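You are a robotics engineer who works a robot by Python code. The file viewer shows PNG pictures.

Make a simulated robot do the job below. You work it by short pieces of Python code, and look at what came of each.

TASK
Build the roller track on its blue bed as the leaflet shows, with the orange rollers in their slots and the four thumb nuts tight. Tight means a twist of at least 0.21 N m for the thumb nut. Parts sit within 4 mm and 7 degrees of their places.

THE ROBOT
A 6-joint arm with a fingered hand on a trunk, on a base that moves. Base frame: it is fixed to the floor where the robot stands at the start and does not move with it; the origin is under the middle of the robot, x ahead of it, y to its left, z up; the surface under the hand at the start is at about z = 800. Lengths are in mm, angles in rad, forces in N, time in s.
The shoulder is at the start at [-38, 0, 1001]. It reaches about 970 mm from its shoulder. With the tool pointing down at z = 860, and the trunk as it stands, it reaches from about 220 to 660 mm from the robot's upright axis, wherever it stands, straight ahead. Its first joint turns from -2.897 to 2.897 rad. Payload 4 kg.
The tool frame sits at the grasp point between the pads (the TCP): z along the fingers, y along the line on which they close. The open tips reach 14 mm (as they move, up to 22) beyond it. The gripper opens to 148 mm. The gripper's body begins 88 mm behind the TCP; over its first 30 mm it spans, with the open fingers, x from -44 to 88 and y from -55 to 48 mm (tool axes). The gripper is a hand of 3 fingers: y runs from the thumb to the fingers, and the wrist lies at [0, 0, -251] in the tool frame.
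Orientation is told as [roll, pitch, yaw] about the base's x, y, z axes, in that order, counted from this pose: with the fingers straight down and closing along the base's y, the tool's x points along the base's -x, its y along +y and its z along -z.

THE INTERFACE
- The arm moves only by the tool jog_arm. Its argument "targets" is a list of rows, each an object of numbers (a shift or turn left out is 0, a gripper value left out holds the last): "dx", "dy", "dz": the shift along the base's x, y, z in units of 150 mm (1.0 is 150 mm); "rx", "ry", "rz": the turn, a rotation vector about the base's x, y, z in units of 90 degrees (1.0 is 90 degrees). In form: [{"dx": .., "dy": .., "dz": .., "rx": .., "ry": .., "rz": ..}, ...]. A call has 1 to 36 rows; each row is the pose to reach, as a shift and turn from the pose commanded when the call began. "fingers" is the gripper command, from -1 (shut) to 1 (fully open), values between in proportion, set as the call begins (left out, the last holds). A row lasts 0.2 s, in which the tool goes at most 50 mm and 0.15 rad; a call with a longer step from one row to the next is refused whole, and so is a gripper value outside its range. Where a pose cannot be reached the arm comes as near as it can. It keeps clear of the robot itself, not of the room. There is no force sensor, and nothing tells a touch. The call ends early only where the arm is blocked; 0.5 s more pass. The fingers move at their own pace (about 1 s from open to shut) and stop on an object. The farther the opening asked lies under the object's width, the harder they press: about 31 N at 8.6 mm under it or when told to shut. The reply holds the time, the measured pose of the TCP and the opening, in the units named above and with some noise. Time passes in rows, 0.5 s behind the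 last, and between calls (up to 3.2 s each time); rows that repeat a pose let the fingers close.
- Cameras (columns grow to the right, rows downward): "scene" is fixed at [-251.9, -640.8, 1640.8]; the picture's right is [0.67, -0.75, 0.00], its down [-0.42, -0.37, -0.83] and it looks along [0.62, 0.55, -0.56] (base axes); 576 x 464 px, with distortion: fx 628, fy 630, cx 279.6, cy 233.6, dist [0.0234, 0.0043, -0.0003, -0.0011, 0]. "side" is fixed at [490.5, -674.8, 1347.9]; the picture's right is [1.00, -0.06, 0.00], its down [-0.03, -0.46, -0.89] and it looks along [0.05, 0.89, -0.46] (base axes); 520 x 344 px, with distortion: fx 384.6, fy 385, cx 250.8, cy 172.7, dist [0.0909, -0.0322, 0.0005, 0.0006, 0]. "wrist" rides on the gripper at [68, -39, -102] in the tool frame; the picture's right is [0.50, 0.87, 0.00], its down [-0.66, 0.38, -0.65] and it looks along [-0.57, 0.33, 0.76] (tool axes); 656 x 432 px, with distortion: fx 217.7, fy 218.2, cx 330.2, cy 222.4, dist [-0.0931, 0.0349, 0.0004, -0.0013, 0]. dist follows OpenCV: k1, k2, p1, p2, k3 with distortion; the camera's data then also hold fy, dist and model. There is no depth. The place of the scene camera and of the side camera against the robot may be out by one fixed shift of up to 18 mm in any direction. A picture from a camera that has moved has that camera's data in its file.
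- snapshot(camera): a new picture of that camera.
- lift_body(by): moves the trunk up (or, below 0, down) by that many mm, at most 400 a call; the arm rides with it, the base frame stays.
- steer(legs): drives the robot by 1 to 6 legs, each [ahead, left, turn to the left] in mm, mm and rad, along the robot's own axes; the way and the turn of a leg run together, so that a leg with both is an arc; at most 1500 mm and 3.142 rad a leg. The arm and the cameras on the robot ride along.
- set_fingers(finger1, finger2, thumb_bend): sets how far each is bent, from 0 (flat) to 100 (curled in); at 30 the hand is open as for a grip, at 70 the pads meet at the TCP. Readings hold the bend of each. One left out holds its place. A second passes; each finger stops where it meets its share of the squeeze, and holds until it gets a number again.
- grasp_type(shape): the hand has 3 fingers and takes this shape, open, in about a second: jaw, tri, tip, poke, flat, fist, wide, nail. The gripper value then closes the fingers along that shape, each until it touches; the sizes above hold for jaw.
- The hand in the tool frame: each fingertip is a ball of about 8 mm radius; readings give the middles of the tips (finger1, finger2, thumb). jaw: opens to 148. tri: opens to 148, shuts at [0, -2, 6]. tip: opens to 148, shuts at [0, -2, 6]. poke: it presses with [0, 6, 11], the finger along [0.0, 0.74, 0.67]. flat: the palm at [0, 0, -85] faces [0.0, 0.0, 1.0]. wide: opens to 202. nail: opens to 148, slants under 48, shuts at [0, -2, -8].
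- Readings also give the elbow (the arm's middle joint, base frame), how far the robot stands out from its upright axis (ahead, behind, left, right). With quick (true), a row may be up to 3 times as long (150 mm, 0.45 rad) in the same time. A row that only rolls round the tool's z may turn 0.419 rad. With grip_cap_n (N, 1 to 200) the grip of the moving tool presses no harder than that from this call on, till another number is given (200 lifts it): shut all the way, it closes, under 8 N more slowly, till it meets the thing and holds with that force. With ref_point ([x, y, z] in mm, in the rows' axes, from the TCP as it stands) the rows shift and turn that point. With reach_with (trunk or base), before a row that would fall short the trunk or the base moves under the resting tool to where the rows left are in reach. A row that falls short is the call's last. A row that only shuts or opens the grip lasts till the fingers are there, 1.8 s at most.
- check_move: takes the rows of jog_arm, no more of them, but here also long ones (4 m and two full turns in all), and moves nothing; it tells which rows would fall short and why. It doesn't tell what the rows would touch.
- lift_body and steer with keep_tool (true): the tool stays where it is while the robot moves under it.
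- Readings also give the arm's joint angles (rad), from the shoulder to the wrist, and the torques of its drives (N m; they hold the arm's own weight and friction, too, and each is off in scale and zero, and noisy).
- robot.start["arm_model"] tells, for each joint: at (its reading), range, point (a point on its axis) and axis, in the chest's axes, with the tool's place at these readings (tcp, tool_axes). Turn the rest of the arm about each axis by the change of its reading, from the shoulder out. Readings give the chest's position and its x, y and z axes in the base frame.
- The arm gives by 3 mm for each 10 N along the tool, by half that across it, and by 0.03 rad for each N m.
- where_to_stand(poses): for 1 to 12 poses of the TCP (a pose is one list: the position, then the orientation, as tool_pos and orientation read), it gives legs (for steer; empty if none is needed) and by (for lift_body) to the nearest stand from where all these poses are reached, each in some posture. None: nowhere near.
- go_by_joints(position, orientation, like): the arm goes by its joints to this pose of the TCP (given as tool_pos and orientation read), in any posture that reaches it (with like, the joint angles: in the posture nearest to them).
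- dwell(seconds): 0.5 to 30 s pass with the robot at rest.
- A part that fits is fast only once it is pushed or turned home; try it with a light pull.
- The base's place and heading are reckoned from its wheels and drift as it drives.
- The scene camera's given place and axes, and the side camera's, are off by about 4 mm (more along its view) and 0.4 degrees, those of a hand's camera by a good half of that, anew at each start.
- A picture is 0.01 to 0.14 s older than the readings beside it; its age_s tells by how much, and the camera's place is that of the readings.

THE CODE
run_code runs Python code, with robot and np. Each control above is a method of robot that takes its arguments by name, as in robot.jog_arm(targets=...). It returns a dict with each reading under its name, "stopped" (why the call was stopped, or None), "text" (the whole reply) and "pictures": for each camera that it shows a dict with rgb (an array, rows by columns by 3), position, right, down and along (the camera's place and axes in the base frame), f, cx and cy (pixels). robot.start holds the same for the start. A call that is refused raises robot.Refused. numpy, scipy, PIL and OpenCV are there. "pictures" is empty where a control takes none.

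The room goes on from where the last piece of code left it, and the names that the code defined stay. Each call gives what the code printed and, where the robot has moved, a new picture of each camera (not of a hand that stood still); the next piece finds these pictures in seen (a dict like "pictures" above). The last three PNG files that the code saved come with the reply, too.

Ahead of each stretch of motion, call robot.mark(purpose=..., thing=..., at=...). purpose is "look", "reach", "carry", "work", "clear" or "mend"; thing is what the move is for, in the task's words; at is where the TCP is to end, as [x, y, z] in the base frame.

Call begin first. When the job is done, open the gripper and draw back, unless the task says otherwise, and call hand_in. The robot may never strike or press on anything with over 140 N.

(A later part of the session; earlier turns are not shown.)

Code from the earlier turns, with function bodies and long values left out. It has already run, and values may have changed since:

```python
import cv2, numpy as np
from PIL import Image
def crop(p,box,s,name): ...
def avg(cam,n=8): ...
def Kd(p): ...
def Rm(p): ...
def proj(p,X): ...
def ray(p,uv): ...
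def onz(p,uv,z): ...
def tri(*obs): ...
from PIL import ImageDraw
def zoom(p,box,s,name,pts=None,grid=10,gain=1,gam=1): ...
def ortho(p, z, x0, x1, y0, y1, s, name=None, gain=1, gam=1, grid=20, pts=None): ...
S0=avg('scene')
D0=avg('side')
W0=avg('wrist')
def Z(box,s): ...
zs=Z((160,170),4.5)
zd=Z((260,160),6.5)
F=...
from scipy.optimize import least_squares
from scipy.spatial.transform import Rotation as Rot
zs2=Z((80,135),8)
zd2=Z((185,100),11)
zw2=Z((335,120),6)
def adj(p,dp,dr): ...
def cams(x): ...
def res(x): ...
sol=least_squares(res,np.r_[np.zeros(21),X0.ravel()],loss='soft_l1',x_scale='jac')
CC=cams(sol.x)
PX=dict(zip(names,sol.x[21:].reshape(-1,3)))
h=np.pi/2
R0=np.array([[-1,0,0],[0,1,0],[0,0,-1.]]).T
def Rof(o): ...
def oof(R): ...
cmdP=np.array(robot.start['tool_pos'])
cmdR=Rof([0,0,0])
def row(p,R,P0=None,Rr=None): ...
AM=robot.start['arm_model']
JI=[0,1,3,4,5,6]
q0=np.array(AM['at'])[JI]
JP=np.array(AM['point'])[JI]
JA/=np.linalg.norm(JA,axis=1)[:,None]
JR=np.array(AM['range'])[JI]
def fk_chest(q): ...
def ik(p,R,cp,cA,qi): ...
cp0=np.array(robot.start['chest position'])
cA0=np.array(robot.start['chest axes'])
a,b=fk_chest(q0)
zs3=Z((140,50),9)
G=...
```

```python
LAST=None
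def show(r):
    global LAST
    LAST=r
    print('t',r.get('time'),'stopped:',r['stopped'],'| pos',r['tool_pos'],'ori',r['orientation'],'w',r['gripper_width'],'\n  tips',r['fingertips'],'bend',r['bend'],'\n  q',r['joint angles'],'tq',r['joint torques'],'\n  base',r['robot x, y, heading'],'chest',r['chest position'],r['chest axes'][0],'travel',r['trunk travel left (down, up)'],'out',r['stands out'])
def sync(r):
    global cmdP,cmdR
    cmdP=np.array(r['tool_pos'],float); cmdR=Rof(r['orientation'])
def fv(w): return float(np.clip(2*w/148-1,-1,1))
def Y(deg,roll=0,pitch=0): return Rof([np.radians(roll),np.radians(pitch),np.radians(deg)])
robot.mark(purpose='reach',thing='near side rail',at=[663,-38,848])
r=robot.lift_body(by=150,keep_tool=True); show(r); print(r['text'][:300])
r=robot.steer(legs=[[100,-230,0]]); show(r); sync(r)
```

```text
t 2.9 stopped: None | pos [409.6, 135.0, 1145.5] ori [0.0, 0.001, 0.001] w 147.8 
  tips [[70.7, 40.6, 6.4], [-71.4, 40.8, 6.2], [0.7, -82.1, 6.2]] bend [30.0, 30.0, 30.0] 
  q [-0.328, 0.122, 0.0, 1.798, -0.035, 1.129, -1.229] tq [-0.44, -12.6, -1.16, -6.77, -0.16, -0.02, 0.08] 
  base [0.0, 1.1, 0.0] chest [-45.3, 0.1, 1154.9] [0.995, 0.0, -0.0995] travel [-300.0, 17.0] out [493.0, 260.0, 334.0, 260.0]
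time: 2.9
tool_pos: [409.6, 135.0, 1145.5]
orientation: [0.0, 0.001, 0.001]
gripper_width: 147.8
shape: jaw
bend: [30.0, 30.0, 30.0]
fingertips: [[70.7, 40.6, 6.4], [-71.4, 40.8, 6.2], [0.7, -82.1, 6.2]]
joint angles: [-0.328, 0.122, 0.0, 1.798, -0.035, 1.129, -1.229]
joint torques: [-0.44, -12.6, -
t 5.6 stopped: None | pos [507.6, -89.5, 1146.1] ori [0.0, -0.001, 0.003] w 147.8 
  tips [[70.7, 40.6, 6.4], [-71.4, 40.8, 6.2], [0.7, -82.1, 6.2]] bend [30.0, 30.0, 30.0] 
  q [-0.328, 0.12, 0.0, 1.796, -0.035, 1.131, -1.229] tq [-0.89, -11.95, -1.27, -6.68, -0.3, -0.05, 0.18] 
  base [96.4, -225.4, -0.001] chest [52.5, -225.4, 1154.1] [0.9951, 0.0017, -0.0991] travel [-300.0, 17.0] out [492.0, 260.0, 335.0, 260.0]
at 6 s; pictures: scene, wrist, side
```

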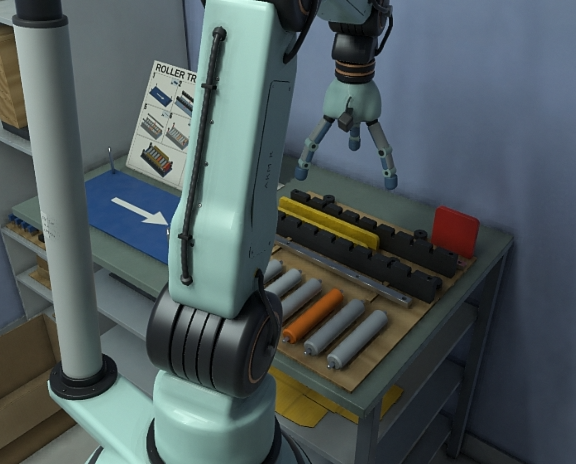

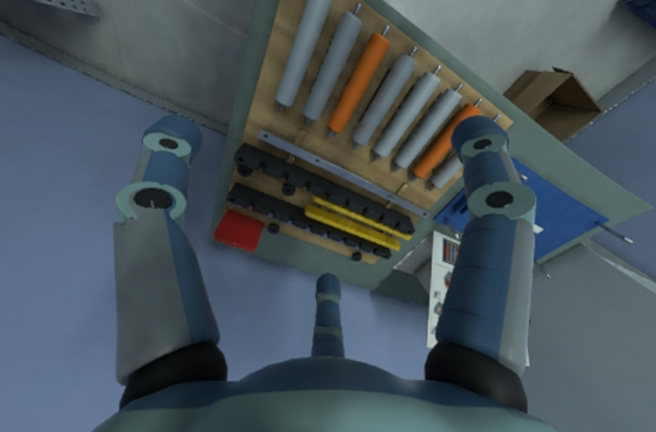

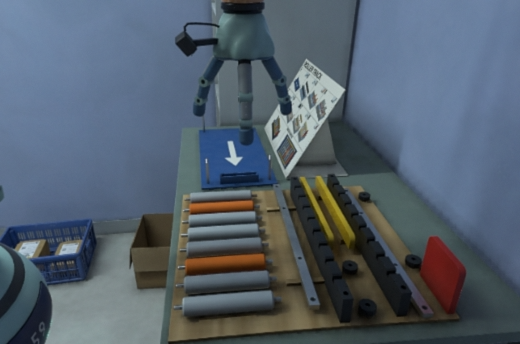

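```python
V={}  # wrist views
def view(name,n=6,ep=None):
    p=avg('wrist',n); p['ep']=EP if ep is None else ep; V[name]=p; return p
EP=0; W0['ep']=0; V['w0']=W0
EP=1; view('w1')
from scipy.spatial.transform import Slerp
def plan(wps,v=45,w=0.135,blend=40,P0=None,Rs=None,ease=2):
    P0=cmdP if P0 is None else P0; Rs=cmdR if Rs is None else Rs
    Ps=[np.array(P0,float)];Rl=[Rs]
    for p,R in wps: Ps.append(np.array(p,float)); Rl.append(Rl[-1] if R is None else R)
    # dense path; parameter in units of rows at full speed
    dp=[Ps[0]];dr=[np.zeros(3)];s=[0]; rots=[Rot.from_matrix(Rl[0])]
    for i in range(len(Ps)-1):
        rv=Rot.from_matrix(Rl[i+1]@Rl[i].T).as_rotvec()
        c=max(np.linalg.norm(Ps[i+1]-Ps[i])/v,np.linalg.norm(rv)/w,1e-3); n=max(2,int(c*20))
        for k in range(1,n+1):
            dp.append(Ps[i]+(Ps[i+1]-Ps[i])*k/n); rots.append(Rot.from_rotvec(rv*k/n)*Rot.from_matrix(Rl[i])); s.append(s[-1]+c/n)
    dp=np.array(dp); s=np.array(s); sl=Slerp(s,Rot.concatenate(rots)); L=s[-1]
    n=int(np.ceil(L+(ease*0.75 if L>0.3 else 0))); n=max(n,1)
    wts=np.array([min(1,(i+1)/(ease+1),(n-i)/(ease+1)) for i in range(n)])
    while L/wts.sum()*wts.max()>1.0:
        n+=1; wts=np.array([min(1,(i+1)/(ease+1),(n-i)/(ease+1)) for i in range(n)])
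    ss=np.cumsum(wts)/wts.sum()*L; out=[]
    for u in ss:
        u=min(u,L); hw=min(blend/v,u,L-u); us=np.linspace(u-hw,u+hw,15)
        p=np.array([np.interp(us,s,dp[:,k]).mean() for k in range(3)])
        out.append((p,sl(u).as_matrix()))
    return out
def run(poses,fingers=None,quiet=False,**kw):
    global cmdP,cmdR
    r=None
    for i in range(0,len(poses),36):
        ch=poses[i:i+36]; rows=[row(p,R) for p,R in ch]
        a=dict(targets=rows,**kw)
        if fingers is not None and i==0: a['fingers']=fv(fingers) if fingers>0 else -1
        r=robot.jog_arm(**a)
        if r['stopped']: print('STOPPED',r['text'][:400]); sync(r); break
        cmdP,cmdR=np.array(ch[-1][0]),ch[-1][1]
    global LAST; LAST=r
    if not quiet: show(r)
    print('  err',np.round(np.array(r['tool_pos'])-cmdP,1),np.round(np.degrees(Rot.from_matrix(Rof(r['orientation'])@cmdR.T).as_rotvec()),2),'rows',len(poses))
    return r
def go(wps,fingers=None,v=45,w=0.135,blend=40,ease=2,quiet=False,**kw):
    return run(plan(wps,v,w,blend,ease=ease),fingers,quiet,**kw)
def chk(wps,**k):
    ps=plan(wps,**k); idx=np.unique(np.linspace(0,len(ps)-1,min(len(ps),20)).astype(int))
    return robot.check_move(targets=[row(*ps[i]) for i in idx])['text'].split('\n')[0]
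wp=[([663,-36,905],Y(92.5))]
print(chk(wp))
ps=plan(wp); print(len(ps))
cp=np.array(LAST['chest position']);cA=np.array(LAST['chest axes'])
print(ik(*ps[-1],cp,cA,np.array(LAST['joint angles'])[JI]))
r=go(wp,fingers=50)
view('w2')
```

```text
every row is in reach
14
(array([-0.315,  0.825,  1.346, -0.039,  0.876, -2.844]), np.float64(3.020304807323604e-12))
t 8.8 stopped: None | pos [662.7, -34.4, 905.9] ori [0.0, 0.005, 1.613] w 49.5 
  tips [[29.5, 16.7, 5.6], [-28.9, 17.0, 6.4], [-0.2, -32.9, 5.7]] bend [56.0, 56.0, 57.0] 
  q [-0.319, 0.827, 0.0, 1.344, -0.045, 0.878, -2.834] tq [-0.71, -20.96, -1.22, -5.83, -0.21, -0.18, 0.18] 
  base [96.5, -225.8, -0.001] chest [53.2, -226.4, 1155.4] [0.9951, 0.0018, -0.0992] travel [-300.0, 17.0] out [638.0, 260.0, 335.0, 260.0]
  err [-0.3  1.6  0.9] [-0.29 -0.01 -0.08] rows 14
at 9 s; pictures: scene, wrist, side
```

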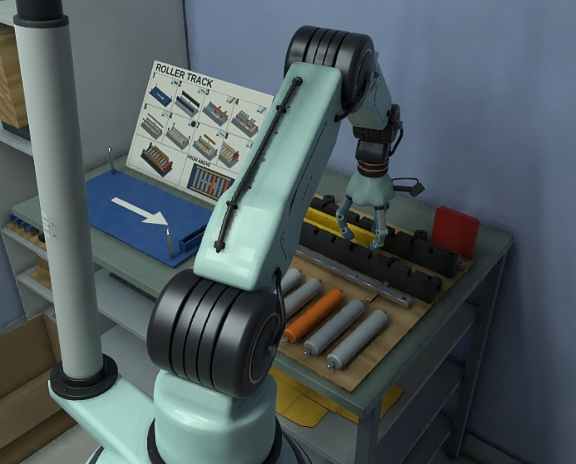

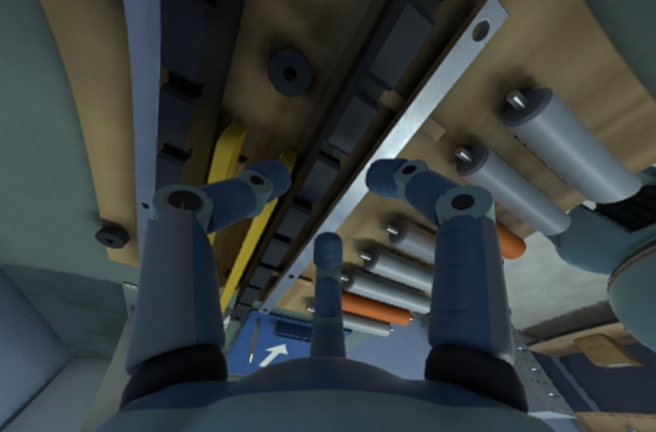

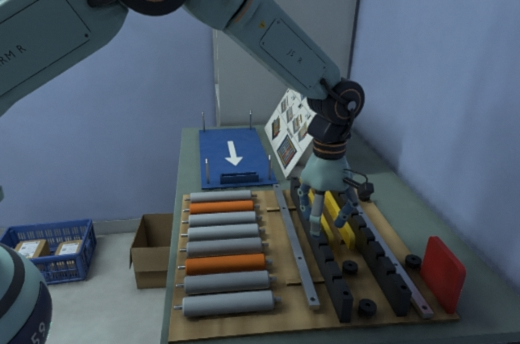

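```python
S1=avg('scene',8); D1=avg('side',6)
def cam(p,c):
    q=dict(CC[c]); q['rgb']=p['rgb']; return q
ortho(V['w2'],863.5,600,800,-200,120,4.5,'a.png',gam=.55,pts=[PX['railA_R'],PX['railA_L']]+[PX['railA_R']+(PX['railA_L']-PX['railA_R'])*t for t in np.linspace(0,1,21)])
zoom(S1,(135,55,285,205),8,'b.png',gam=.9)
zoom(D1,(285,130,385,250),9,'c.png',gam=.6)
```

```text
at 9 s; pictures: a.png, b.png, c.png
```

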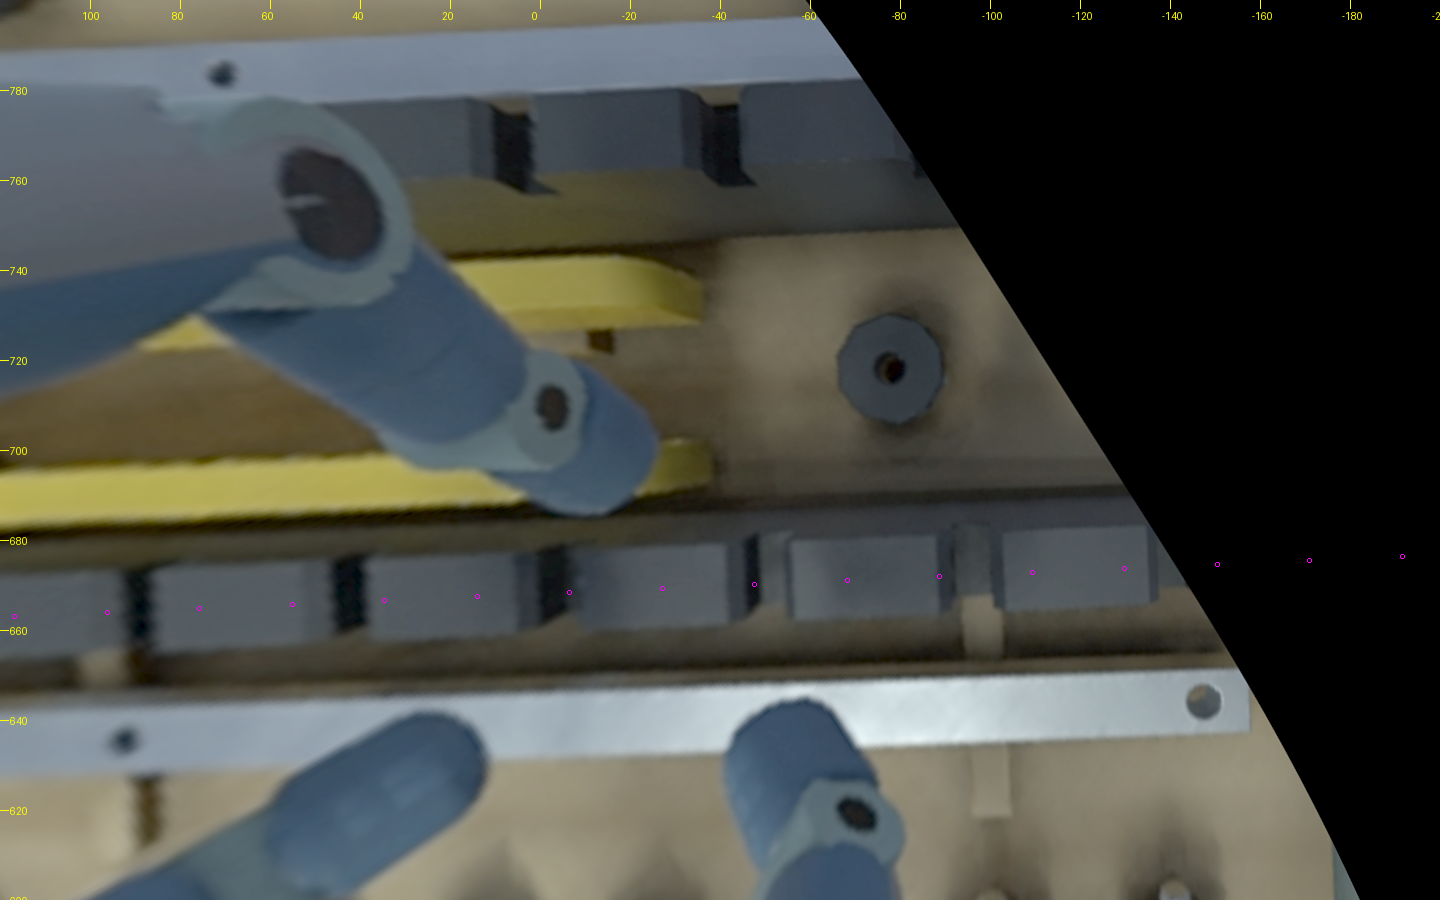

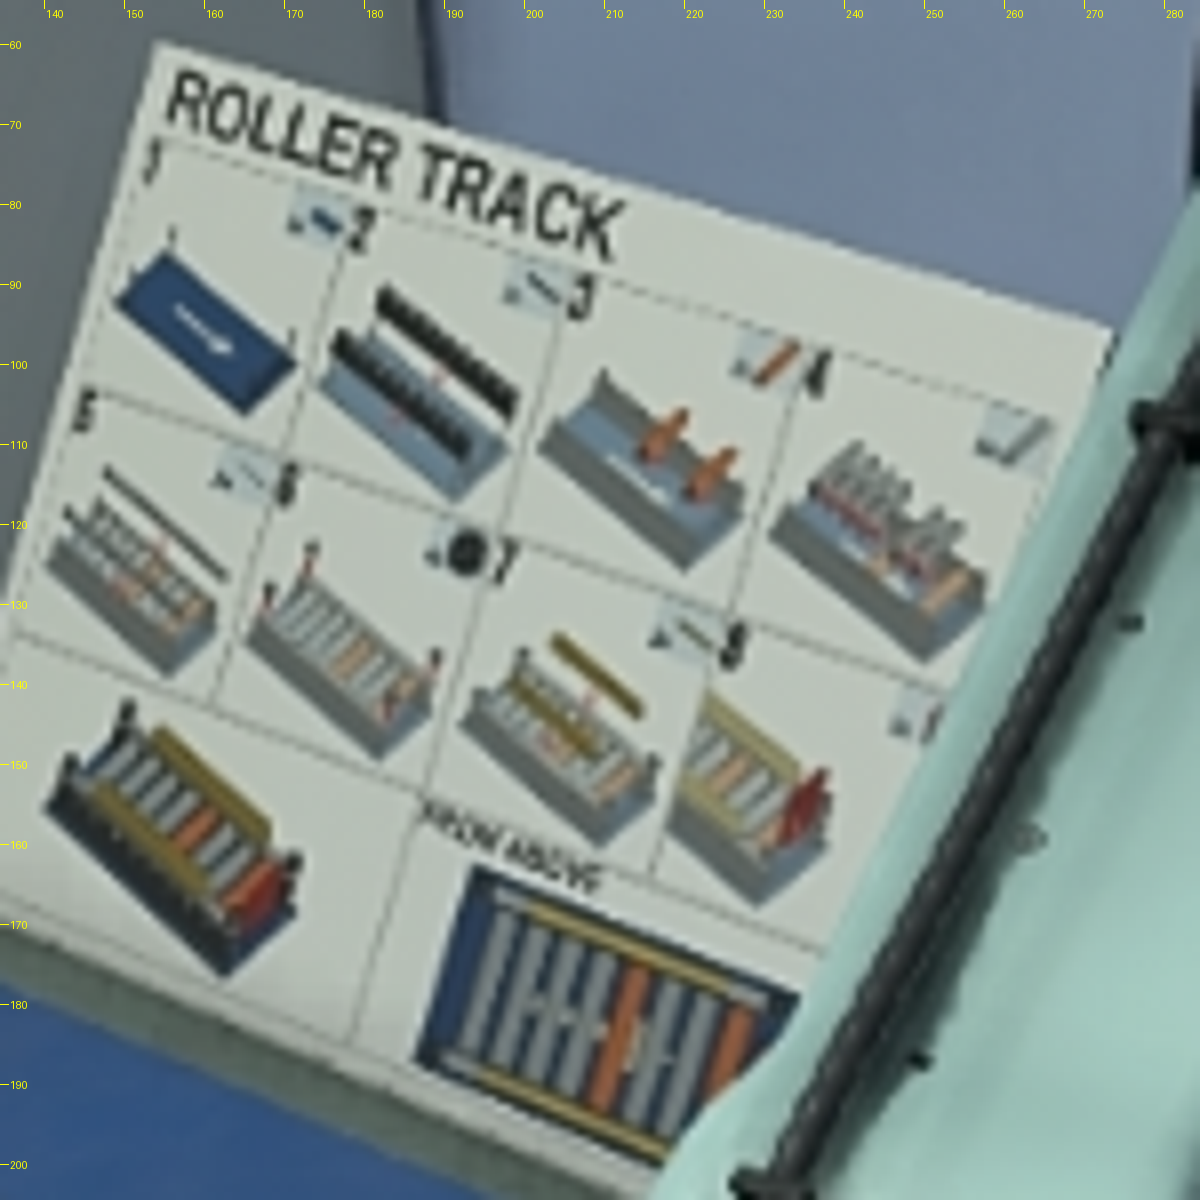

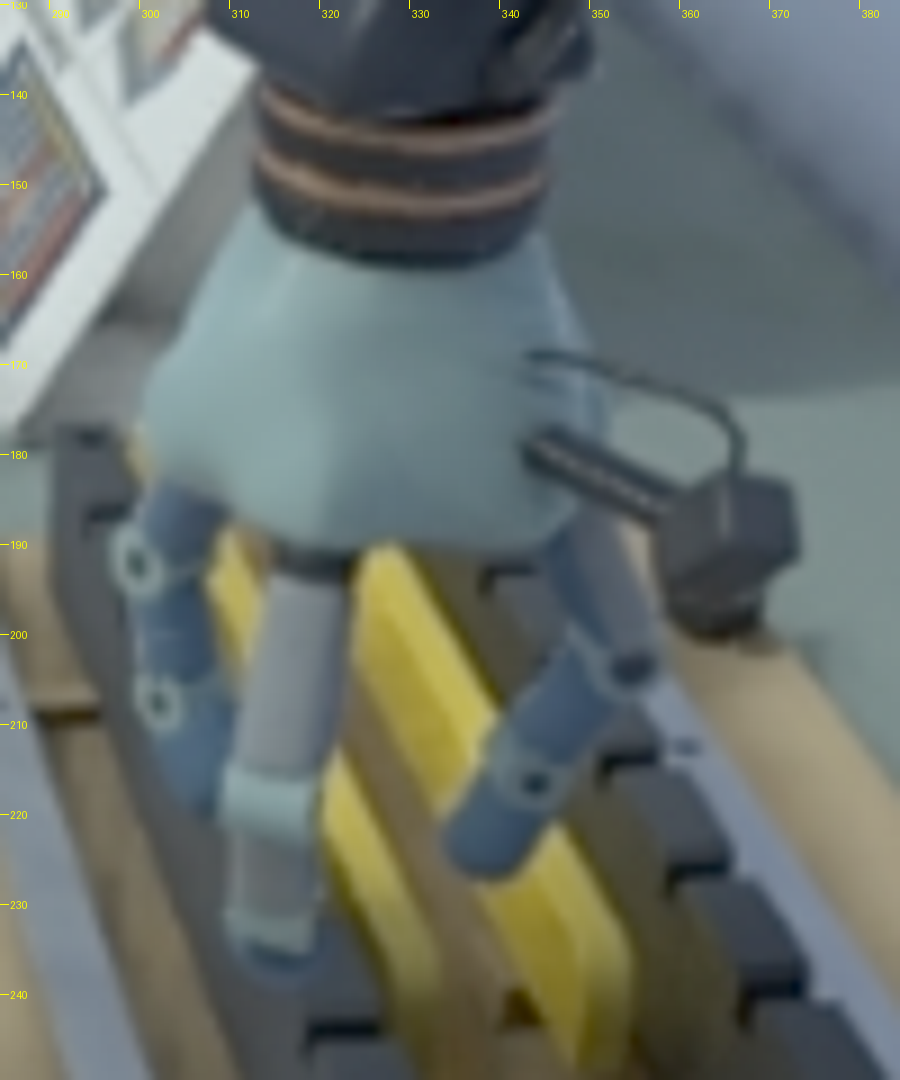

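```python
OBS=[]  # (view, landmark, uv)
for k,o in F.items():
    for c,uv in o.items():
        if k=='strB_R' and c=='s': continue
        OBS.append(('w0' if c=='w' else c,k,np.array(uv)))
OBS.append(('d','nut3',np.array(zd(585,681)))); PX['nut3']=onz(CC['d'],zd(585,681),826.5)
OBS.append(('d','strB_r',np.array(zd(881,680)))); PX['strB_r']=onz(CC['d'],zd(881,680),828)
OBS.append(('d','strB_l',np.array(zd(656,344)))); PX['strB_l']=onz(CC['d'],zd(656,344),828)
OBS.append(('s','brd_NR',np.array(zs(862,996)))); PX['brd_NR']=onz(CC['s'],zs(862,996),807.5)
PX['stNL_b']=PX['stFL_b']+PX['stNR_b']-PX['stFR_b']; PX['stNL_t']=PX['stNL_b']+[0,0,81]
OBS.append(('d','stNL_b',np.array(zd2(212,350)))); OBS.append(('d','stNL_t',np.array(zd2(193,132))))
HE=np.zeros(6); EPO={0:np.zeros(3),1:np.array([0,-7,0.])}; EPC={0:np.zeros(3),1:np.array([96,-225,0.])}
CAMR=np.array([[0.50,0.866,0],[-0.655,0.378,-0.654],[-0.566,0.327,0.756]])
def o2w(ep,p,R=None,e=None):
    e=EPO[ep] if e is None else e; c=EPC[ep]; Rz=Rot.from_rotvec([0,0,e[2]]).as_matrix()
    q=(np.array(p,float)-c)@Rz.T+c+[e[0],e[1],0]
    return q if R is None else (q,Rz@R)
def w2o(ep,p,R=None):
    e=EPO[ep]; c=EPC[ep]; Rz=Rot.from_rotvec([0,0,e[2]]).as_matrix()
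    q=(np.array(p,float)-c-[e[0],e[1],0])@Rz+c
    return q if R is None else (q,Rz.T@R)
def wcam(p,he=None,e=None,dv=None):
    he=HE if he is None else he
    R=Rm(p).T; u,s_,vt=np.linalg.svd(R); R=u@vt
    pos=p['position']+R@he[:3]; R=R@Rot.from_rotvec(he[3:6]).as_matrix()
    pos,R=o2w(p['ep'],pos,R,e)
    dv=p.get('dv',np.zeros(6)) if dv is None else dv
    pos=pos+dv[:3]; R=Rot.from_rotvec(dv[3:]).as_matrix()@R
    q=dict(p); q['position']=pos; q['right'],q['down'],q['along']=R.T
    return q
def getcam(v): return CC[v] if v in('s','d') else wcam(V[v])
def blob(rgb,uv,r=4,dark=True):
    g=rgb.astype(float).mean(2); uv=np.array(uv,float)
    for it in range(6):
        s=4; n=int(r*1.5*s); xs=np.arange(-n,n+1)/s
        X,Yy=np.meshgrid(xs+uv[0],xs+uv[1]); P=cv2.remap(g.astype(np.float32),X.astype(np.float32),Yy.astype(np.float32),cv2.INTER_CUBIC)
        if not dark: P=-P
        rr=np.hypot(X-uv[0],Yy-uv[1]); m=rr<=r
        bg=np.percentile(P[(rr>r*.8)&(rr<r*1.2)],35); lo=P[m].min()
        w=np.clip((bg-0.25*(bg-lo)-P)/(0.5*(bg-lo)+1e-6),0,1)*m
        if w.sum()<=0: break
        uv=np.array([(w*X).sum(),(w*Yy).sum()])/w.sum()
    return uv
def sheet(items,name,r=10,s=12,cols=6,gam=.7):
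    # items: (label,rgb,uv,[other uv])
    n=len(items); W=2*r*s; im=Image.new('RGB',(cols*W,-(-n//cols)*W)); d=ImageDraw.Draw(im)
    for i,it in enumerate(items):
        lab,rgb,uv=it[:3]; xs=(np.arange(W)+.5-W/2)/s; X,Yy=np.meshgrid(xs+uv[0],xs+uv[1])
        P=cv2.remap(rgb,X.astype(np.float32),Yy.astype(np.float32),cv2.INTER_CUBIC).astype(float)
        lo,hi=np.percentile(P,0.3),np.percentile(P,99.7); P=(np.clip((P-lo)/(hi-lo+1e-6),0,1)**gam*255).astype(np.uint8)
        ox,oy=(i%cols)*W,(i//cols)*W; im.paste(Image.fromarray(P),(ox,oy))
        cx,cy=ox+W/2-.5,oy+W/2-.5
        d.line([cx-4,cy,cx+4,cy],fill=(255,0,0)); d.line([cx,cy-4,cx,cy+4],fill=(255,0,0))
        for o in it[3:]:
            for q in np.reshape(o,(-1,2)):
                x=cx+(q[0]-uv[0])*s;y=cy+(q[1]-uv[1])*s
                if abs(x-cx)<W/2 and abs(y-cy)<W/2: d.ellipse([x-1.5,y-1.5,x+1.5,y+1.5],fill=(0,255,0))
        d.text((ox+3,oy+3),lab,fill=(255,255,0)); d.rectangle([ox,oy,ox+W-1,oy+W-1],outline=(0,0,0))
    im.save(name)
    global SH; SH=(items,r,s,cols)
def pk(i,x,y):
    items,r,s,cols=SH; W=2*r*s; ox,oy=(i%cols)*W,(i//cols)*W
    return np.array(items[i][2])+[(x-ox-W/2)/s,(y-oy-W/2)/s]
its=[]
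for v in('w1','w2'):
    c=getcam(v)
    for k in PX:
        if (PX[k]-c['position'])@c['along']<10: continue
        uv=proj(c,PX[k])
        if 5<uv[0]<650 and 5<uv[1]<380: its.append(('%d %s %s'%(len(its),v,k),V[v]['rgb'],uv))
print(len(its))
sheet(its[:30],'a.png'); SA=SH
sheet(its[30:],'b.png'); SB=SH
```

```text
57
at 9 s; pictures: a.png, b.png
```

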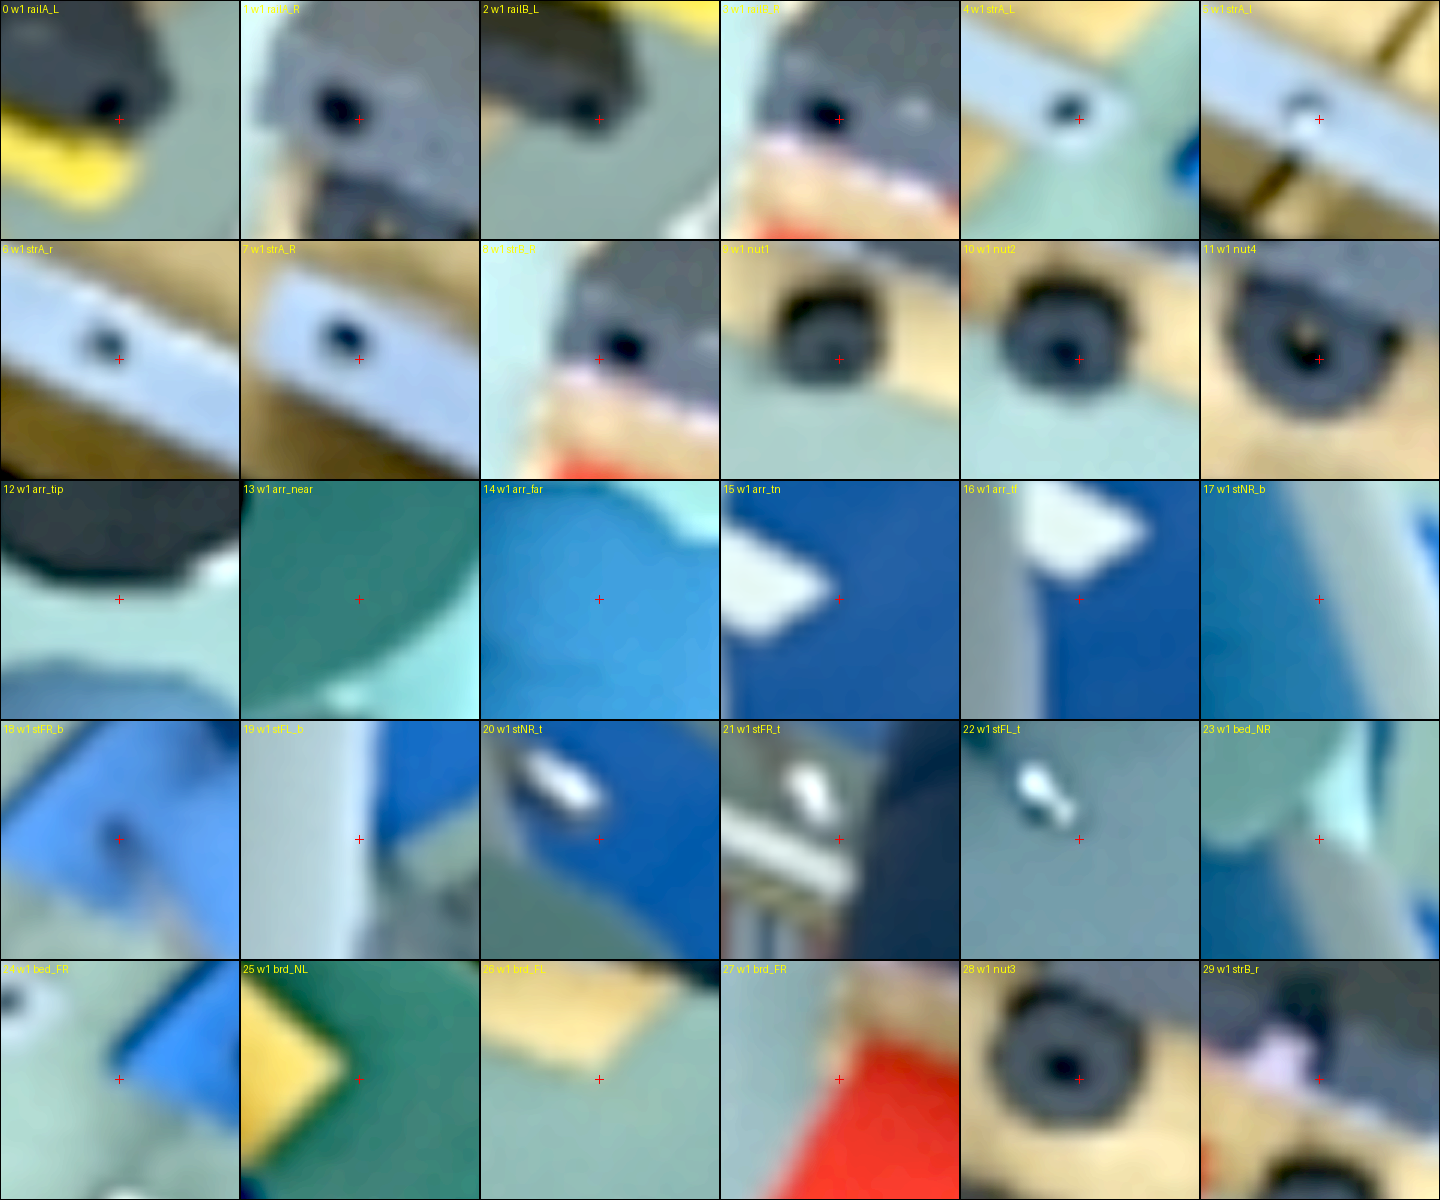

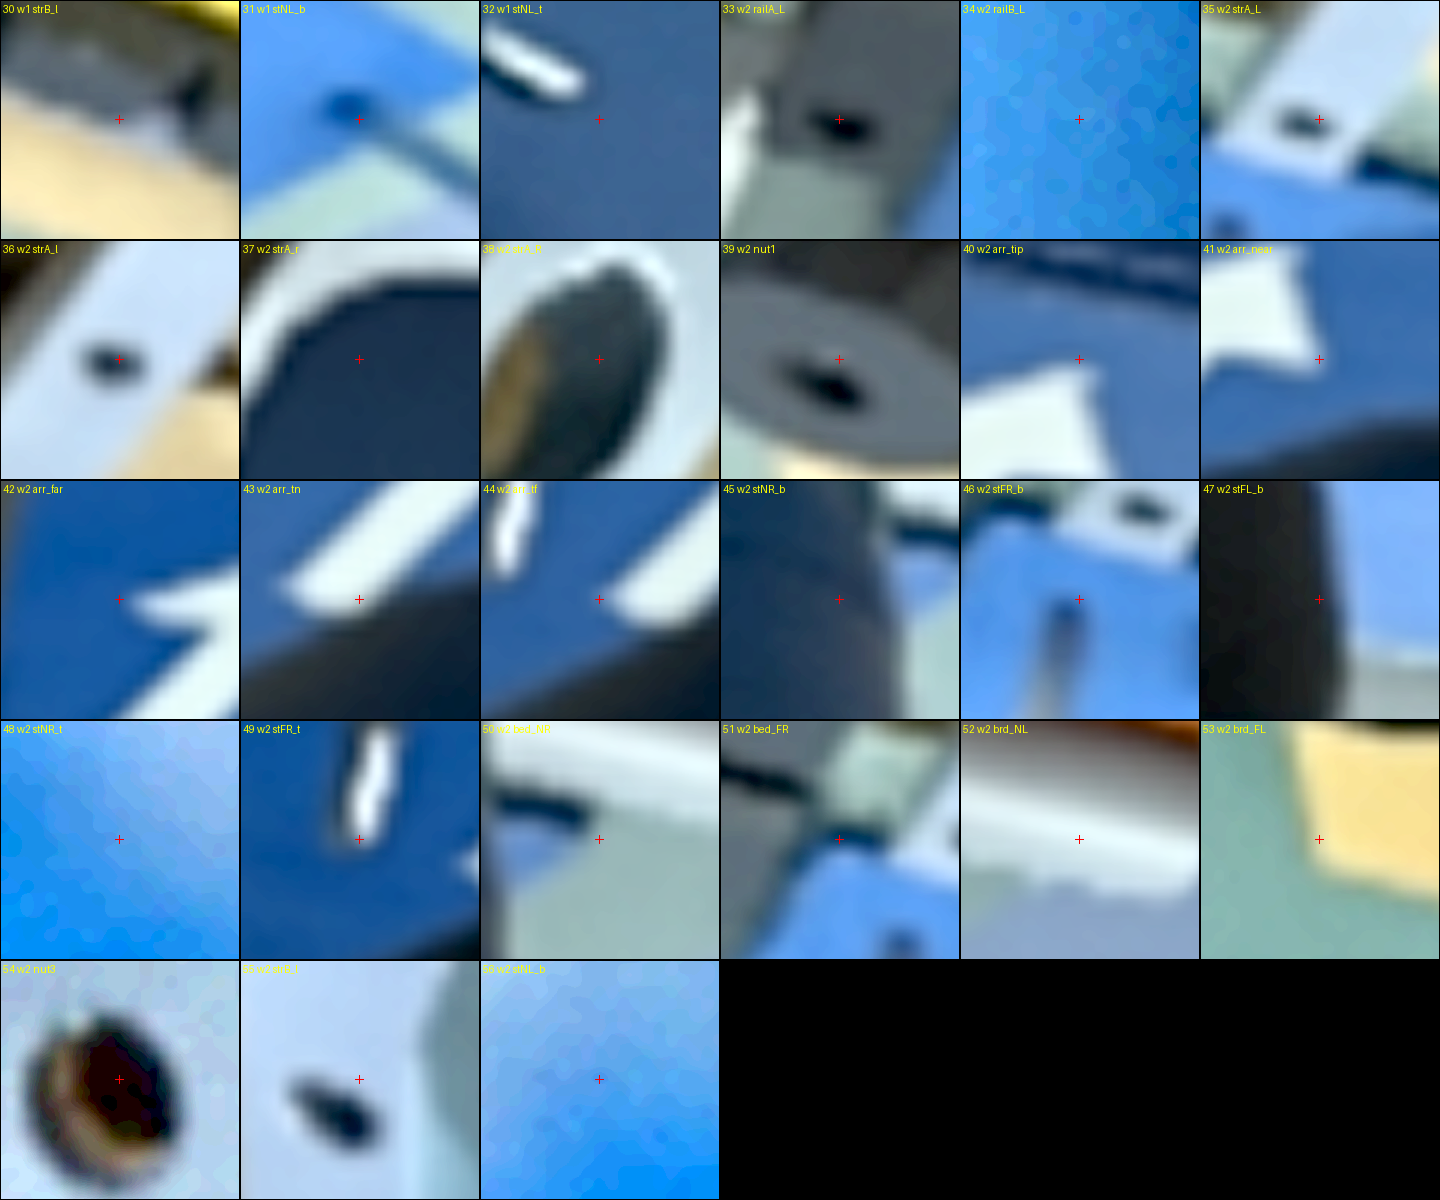

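```python
def add(sh,picks):
    global SH; SH=sh
    for i,(x,y) in picks.items():
        lab=sh[0][i][0].split(); OBS.append((lab[1],lab[2],pk(i,x,y)))
add(SA,{0:(109,105),1:(339,110),2:(586,109),3:(827,116),4:(1068,110),6:(104,345),7:(345,341),10:(1064,352),11:(1305,347),15:(835,585),16:(1073,584),18:(118,838),24:(108,1062),25:(351,1067),26:(597,1074),28:(1064,1068),20:(606,803),21:(833,825),22:(1072,819)})
add(SB,{1:(347,109),2:(586,88),3:(841,128),5:(1304,125),6:(112,364),9:(826,385),10:(1098,368),11:(1324,373),12:(124,603),16:(1064,612),23:(1317,872),25:(337,1113),19:(360,853)})
OBS.append(('w2','strA_R',proj(V['w2'],[800-701/4.5,120-1203/4.5,863.5])))
OBS.append(('w2','nut3',proj(V['w2'],[800-368/4.5,120-890/4.5,863.5])))
XF=sol.x[:15].copy()
GROUPS=[['railA_L','railA_R','railB_L','railB_R'],['strA_L','strA_l','strA_r','strA_R','strB_R','strB_r','strB_l'],['arr_tip','arr_near','arr_far','arr_tn','arr_tf','bed_NR','bed_FR','stNR_b','stFR_b','stFL_b','stNL_b'],['brd_NL','brd_FL','brd_FR','brd_NR'],['nut1','nut2','nut3','nut4'],['stNR_t','stFR_t','stFL_t','stNL_t']]
EXTRA=[]
def ex0(I):
    r=[]
    for s in('NR','FR','FL','NL'): r+=list((I('st%s_t'%s)-I('st%s_b'%s))[:2]/.2)
    r+=list((I('stNL_b')-I('stFL_b')-I('stNR_b')+I('stFR_b'))[:2]/.2)
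    a=I('stFL_b')-I('stFR_b');b=I('stFR_b')-I('stNR_b'); r.append(a@b/412/.2)
    L=np.linalg.norm(a)
    for k in('railA','railB','strA'): r.append((np.linalg.norm(I(k+'_L')-I(k+'_R'))-L)/.2)
    return r
EXTRA.append(ex0)
def ba(verbose=1,thr=0.8):
    global HE,XF,CC
    vs=sorted({o[0] for o in OBS}-{'s','d'}); eps=sorted({V[v]['ep'] for v in vs}-{0}); lm=sorted({o[1] for o in OBS})
    li={k:i for i,k in enumerate(lm)}
    by={v:([li[o[1]] for o in OBS if o[0]==v],np.array([o[2] for o in OBS if o[0]==v]),np.array([o[3] if len(o)>3 else .35 for o in OBS if o[0]==v])) for v in vs+['s','d']}
    x0=np.r_[XF,HE,np.ravel([EPO[e] for e in eps]),np.ravel([V[v].get('dv',np.zeros(6)) for v in vs]),np.ravel([PX[k] for k in lm])]
    a=21;b=a+3*len(eps);c=b+6*len(vs)
    def un(x):
        E={0:np.zeros(3)};E.update({e:x[a+3*i:a+3*i+3] for i,e in enumerate(eps)})
        cs=dict(s=adj(S0,x[0:3]+x[3:6],x[6:9]),d=adj(D0,x[0:3]+x[9:12],x[12:15]))
        for i,v in enumerate(vs): cs[v]=wcam(V[v],x[15:21],E[V[v]['ep']],x[b+6*i:b+6*i+6])
        return E,cs,x[c:].reshape(-1,3)
    def res(x):
        E,cs,X=un(x); r=[]
        for v,(ii,uv,sg) in by.items(): r.append(((proj(cs[v],X[ii])-uv)/sg[:,None]).ravel())
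        r+=[x[0:3]/10,x[3:6]/3,x[6:9]/.005,x[9:12]/3,x[12:15]/.005,x[15:18]/1.5,x[18:21]/.004]
        r.append((x[a:b].reshape(-1,3)/[20,20,.03]).ravel())
        r.append((x[b:c].reshape(-1,6)/[.4,.4,.4,.0012,.0012,.0012]).ravel())
        I=lambda k:X[li[k]]
        for g in GROUPS:
            z=np.array([I(k)[2] for k in g if k in li]); r.append((z-z.mean())/.2)
        for f in EXTRA: r.append(np.array(f(I)))
        r.append((x[c:]-x0[c:])/100)
        return np.concatenate(r)
    s=least_squares(res,x0,loss='soft_l1',x_scale='jac',max_nfev=40)
    x=s.x; E,cs,X=un(x); XF=x[:15]; HE=x[15:21]; EPO.update(E); CC['s']=cs['s'];CC['d']=cs['d']
    for i,v in enumerate(vs): V[v]['dv']=x[b+6*i:b+6*i+6]
    PX.update({k:X[li[k]] for k in lm})
    print('cost',s.cost,'HE',HE[:3],np.degrees(HE[3:])); print('EP',{e:(np.round(EPO[e][:2],1),round(np.degrees(EPO[e][2]),2)) for e in eps})
    for o in OBS:
        e=proj(cs[o[0]],PX[o[1]])-o[2]
        if np.linalg.norm(e)>thr: print('  big',o[0],o[1],np.round(e,1))
    if verbose>0:
        for v in vs: print(v,np.round(V[v]['dv'][:3],1),np.round(np.degrees(V[v]['dv'][3:]),2))
        for k in lm: print(k,np.round(PX[k],1))
ba()
for a,b in(('railA_L','railA_R'),('railB_L','railB_R'),('strA_L','strA_R'),('strA_l','strA_r'),('stFL_b','stFR_b'),('stFR_b','stNR_b')):
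    d=PX[a]-PX[b];print(a,b,np.linalg.norm(d),np.degrees(np.arctan2(-d[0],d[1])))
ortho(getcam('w2'),PX['railA_L'][2],620,780,-150,130,5,'a.png',gam=.55,pts=[PX['railA_R']+(PX['railA_L']-PX['railA_R'])*t for t in np.linspace(0,1,21)])
```

```text
cost 57.834705626521625 HE [1.442 0.306 0.217] [-0.089  0.329  0.077]
EP {1: (array([ 1.1, -3.7]), np.float64(-0.2))}
  big w0 railB_L [-1.4 -0.3]
  big w0 strA_L [0.4 0.8]
  big w0 nut1 [0.  1.1]
  big d bed_FR [-0.8  0.2]
  big w1 stFR_b [-0. -1.]
  big w1 stNR_t [-0.9  0.9]
  big w1 stNL_b [ 0.1 -1. ]
  big w2 arr_tip [-0.9  0. ]
  big w2 stFR_b [1.4 0.3]
w0 [ 0.  -0.   0.2] [ 0.02 -0.03 -0.  ]
w1 [ 0.   0.1 -0.1] [-0.03  0.01  0.03]
w2 [-0.  -0.1 -0. ] [-0.02  0.03 -0.02]
arr_far [529.8 483.4 810.2]
arr_near [466.5 478.6 810.3]
arr_tf [498.1 621.7 810.2]
arr_tip [501.9 415.3 810.2]
arr_tn [478.3 618.1 810.3]
bed_FR [620.5 295.9 810.2]
bed_NR [403.2 279.9 810.2]
brd_FL [855.8 271.8 808.4]
brd_FR [ 877.5 -197.6  808.4]
brd_NL [355.2 248.4 808.4]
brd_NR [ 378.2 -222.5  808.4]
nut1 [838.  192.  826.5]
nut2 [853.5 -65.2 826.5]
nut3 [720.4 -78.5 826.5]
nut4 [ 721.1 -181.2  826.5]
railA_L [657.6 221.8 863.5]
railA_R [ 676.1 -189.5  863.5]
railB_L [758.4 231.4 863.6]
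railB_R [ 778.2 -179.9  863.5]
stFL_b [568.5 730.8 810.3]
stFL_t [568.5 730.7 890.3]
stFR_b [600.  320.2 810.2]
stFR_t [599.8 320.3 890.4]
stNL_b [388.6 717.  810.2]
stNL_t [388.6 717.  890.4]
stNR_b [420.1 306.5 810.2]
stNR_t [420.1 306.5 890.4]
strA_L [612.8 245.7 827.7]
strA_R [ 627.5 -165.8  827.7]
strA_l [617.1 134.2 827.7]
strA_r [623.4 -54.6 827.8]
strB_R [ 815.4 -192.4  827.7]
strB_l [801.5 105.1 827.7]
strB_r [809.9 -82.9 827.7]
railA_L railA_R 411.69100581999567 2.5755707095054037
railB_L railB_R 411.8135558833385 2.7575385099216234
strA_L strA_R 411.6793834697341 2.0402656893691793
strA_l strA_r 188.9858699740771 1.9117858810630475
stFL_b stFR_b 411.7209625704396 4.383317903525032
stFR_b stNR_b 180.399267400798 -85.6217097299482
at 9 s; pictures: a.png
```

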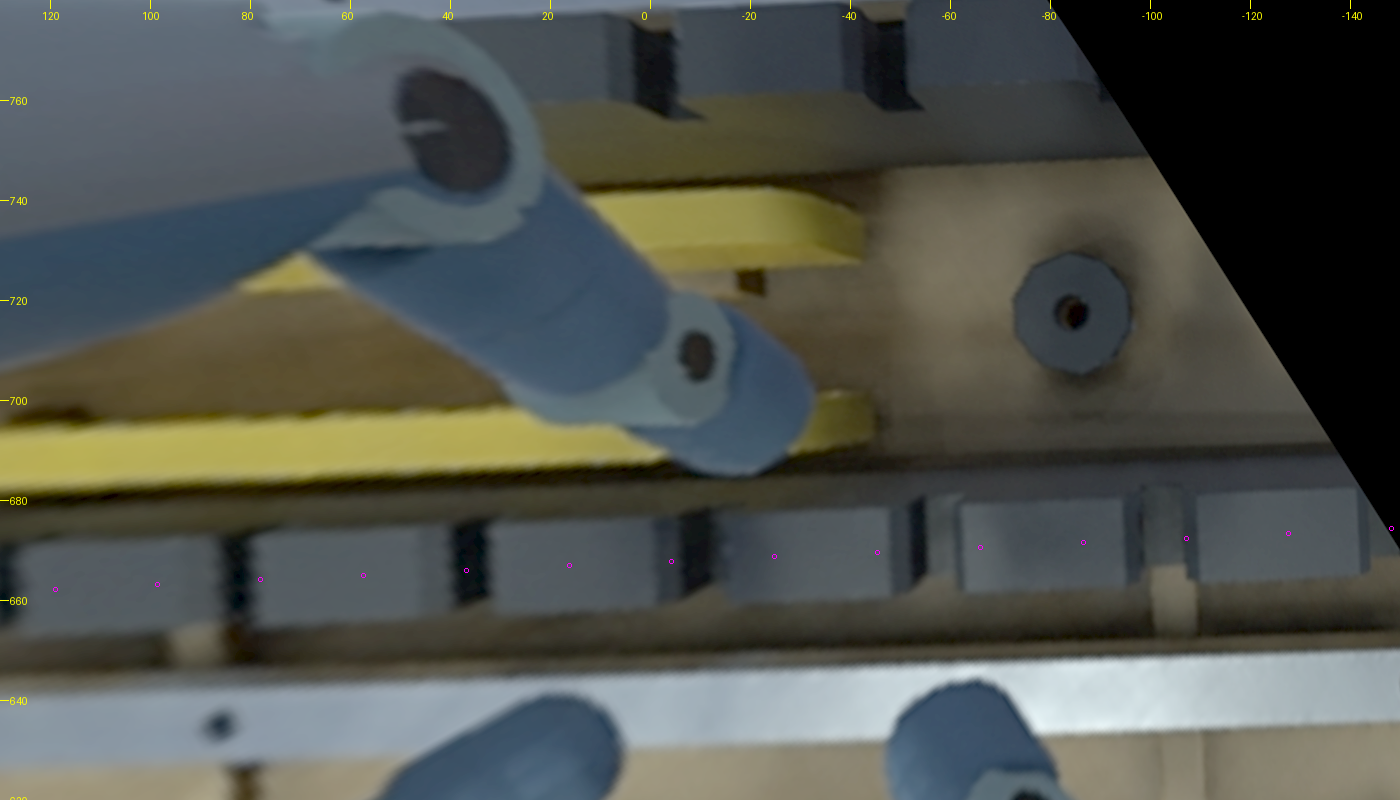

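```python
def wgo(wps,**k):
    return go([(w2o(EP,p,R) if R is not None else (w2o(EP,p),None)) for p,R in wps],**k)
def hold(n,fingers=None,**k):
    return run([(cmdP.copy(),cmdR.copy())]*n,fingers,**k)
def wpose(r=None):
    r=LAST if r is None else r
    return o2w(EP,r['tool_pos'],Rof(r['orientation']))
def wcmd(): return o2w(EP,cmdP,cmdR)
uA=PX['railA_L']-PX['railA_R']; uA/=np.linalg.norm(uA); cA_=(PX['railA_L']+PX['railA_R'])/2
Rg=Y(92.58); g=cA_-uA*55+Rg[:,1]*5.7; g[2]=848; print(g)
robot.mark(purpose='reach',thing='near side rail',at=list(g))
wgo([(g+[0,0,30],Rg),(g,Rg)],v=25,blend=10)
view('w3',3)
r=hold(1,fingers=0)
view('w4')
print(wpose())
```

```text
[663.596 -39.031 848.   ]
t 10.0 stopped: None | pos [661.4, -34.5, 848.3] ori [0.0, 0.002, 1.621] w 49.6 
  tips [[29.5, 16.7, 5.6], [-28.9, 17.0, 6.4], [-0.2, -32.9, 5.7]] bend [56.0, 56.0, 57.0] 
  q [-0.319, 0.923, 0.0, 1.337, -0.051, 0.787, -2.834] tq [-1.01, -21.45, -1.3, -5.49, -0.19, -0.2, 0.17] 
  base [96.5, -225.8, -0.001] chest [53.1, -226.6, 1155.4] [0.9951, 0.0018, -0.0992] travel [-300.0, 17.0] out [637.0, 260.0, 334.0, 260.0]
  err [-0.4 -1.1  0.3] [-0.11 -0.01  0.1 ] rows 4
t 11.5 stopped: None | pos [661.1, -34.3, 848.5] ori [0.0, 0.002, 1.621] w 23.3 
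  tips [[19.3, 11.0, 5.4], [-13.5, 8.4, 7.8], [-0.3, -21.8, 6.0]] bend [63.0, 65.0, 63.0] 
  q [-0.319, 0.922, 0.0, 1.339, -0.049, 0.787, -2.834] tq [-0.5, -20.99, -1.25, -6.0, -0.35, -0.24, 0.09] 
  base [96.5, -225.8, -0.001] chest [53.0, -226.5, 1155.4] [0.9951, 0.0018, -0.0991] travel [-300.0, 17.0] out [629.0, 260.0, 334.0, 260.0]
  err [-0.7 -0.9  0.5] [-0.11 -0.01  0.1 ] rows 1
(array([662.875, -39.929, 848.5  ]), array([[ 0.047, -0.999,  0.   ],
       [-0.999, -0.047, -0.002],
       [ 0.002,  0.   , -1.   ]]))
at 12 s; pictures: scene, wrist, side
```

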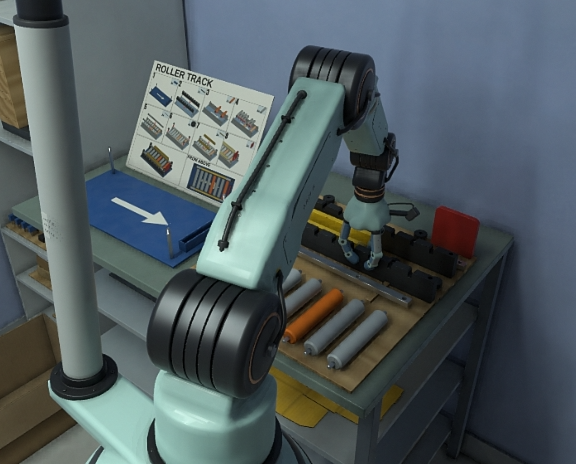

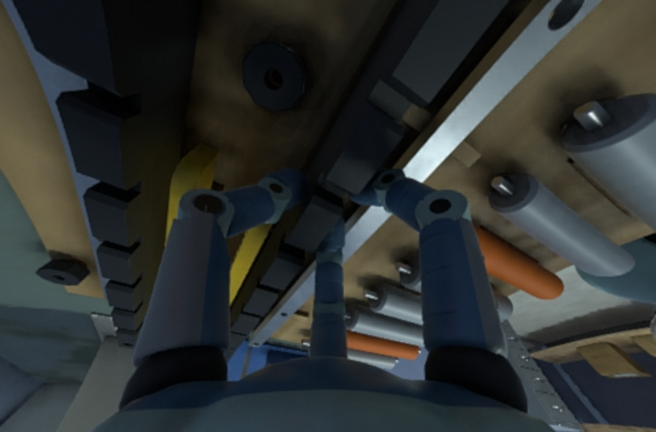

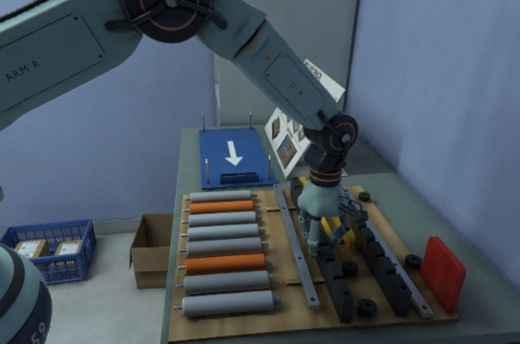

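```python
line=[PX['railA_R']+(PX['railA_L']-PX['railA_R'])*t for t in np.linspace(0,1,21)]
ortho(getcam('w3'),863.5,630,720,-150,130,5,'a.png',gam=.5,pts=line)
ortho(getcam('w4'),863.5,630,720,-150,130,5,'b.png',gam=.5,pts=line)
a=Image.open('a.png');b=Image.open('b.png');c=Image.new('RGB',(a.width,a.height*2));c.paste(a,(0,0));c.paste(b,(0,a.height));c.save('a.png')
zoom(V['w4'],(220,130,440,370),5,'b.png',gam=.5)
S2=avg('scene',4);D2=avg('side',4)
its=[]
for k in('railA_L','railA_R'):
    its+=[(k,S2['rgb'],proj(CC['s'],PX[k])),(k,D2['rgb'],proj(CC['d'],PX[k])),(k+'old',D0['rgb'],proj(CC['d'],PX[k]))]
sheet(its,'c.png')
```

```text
at 12 s; pictures: a.png, b.png, c.png
```

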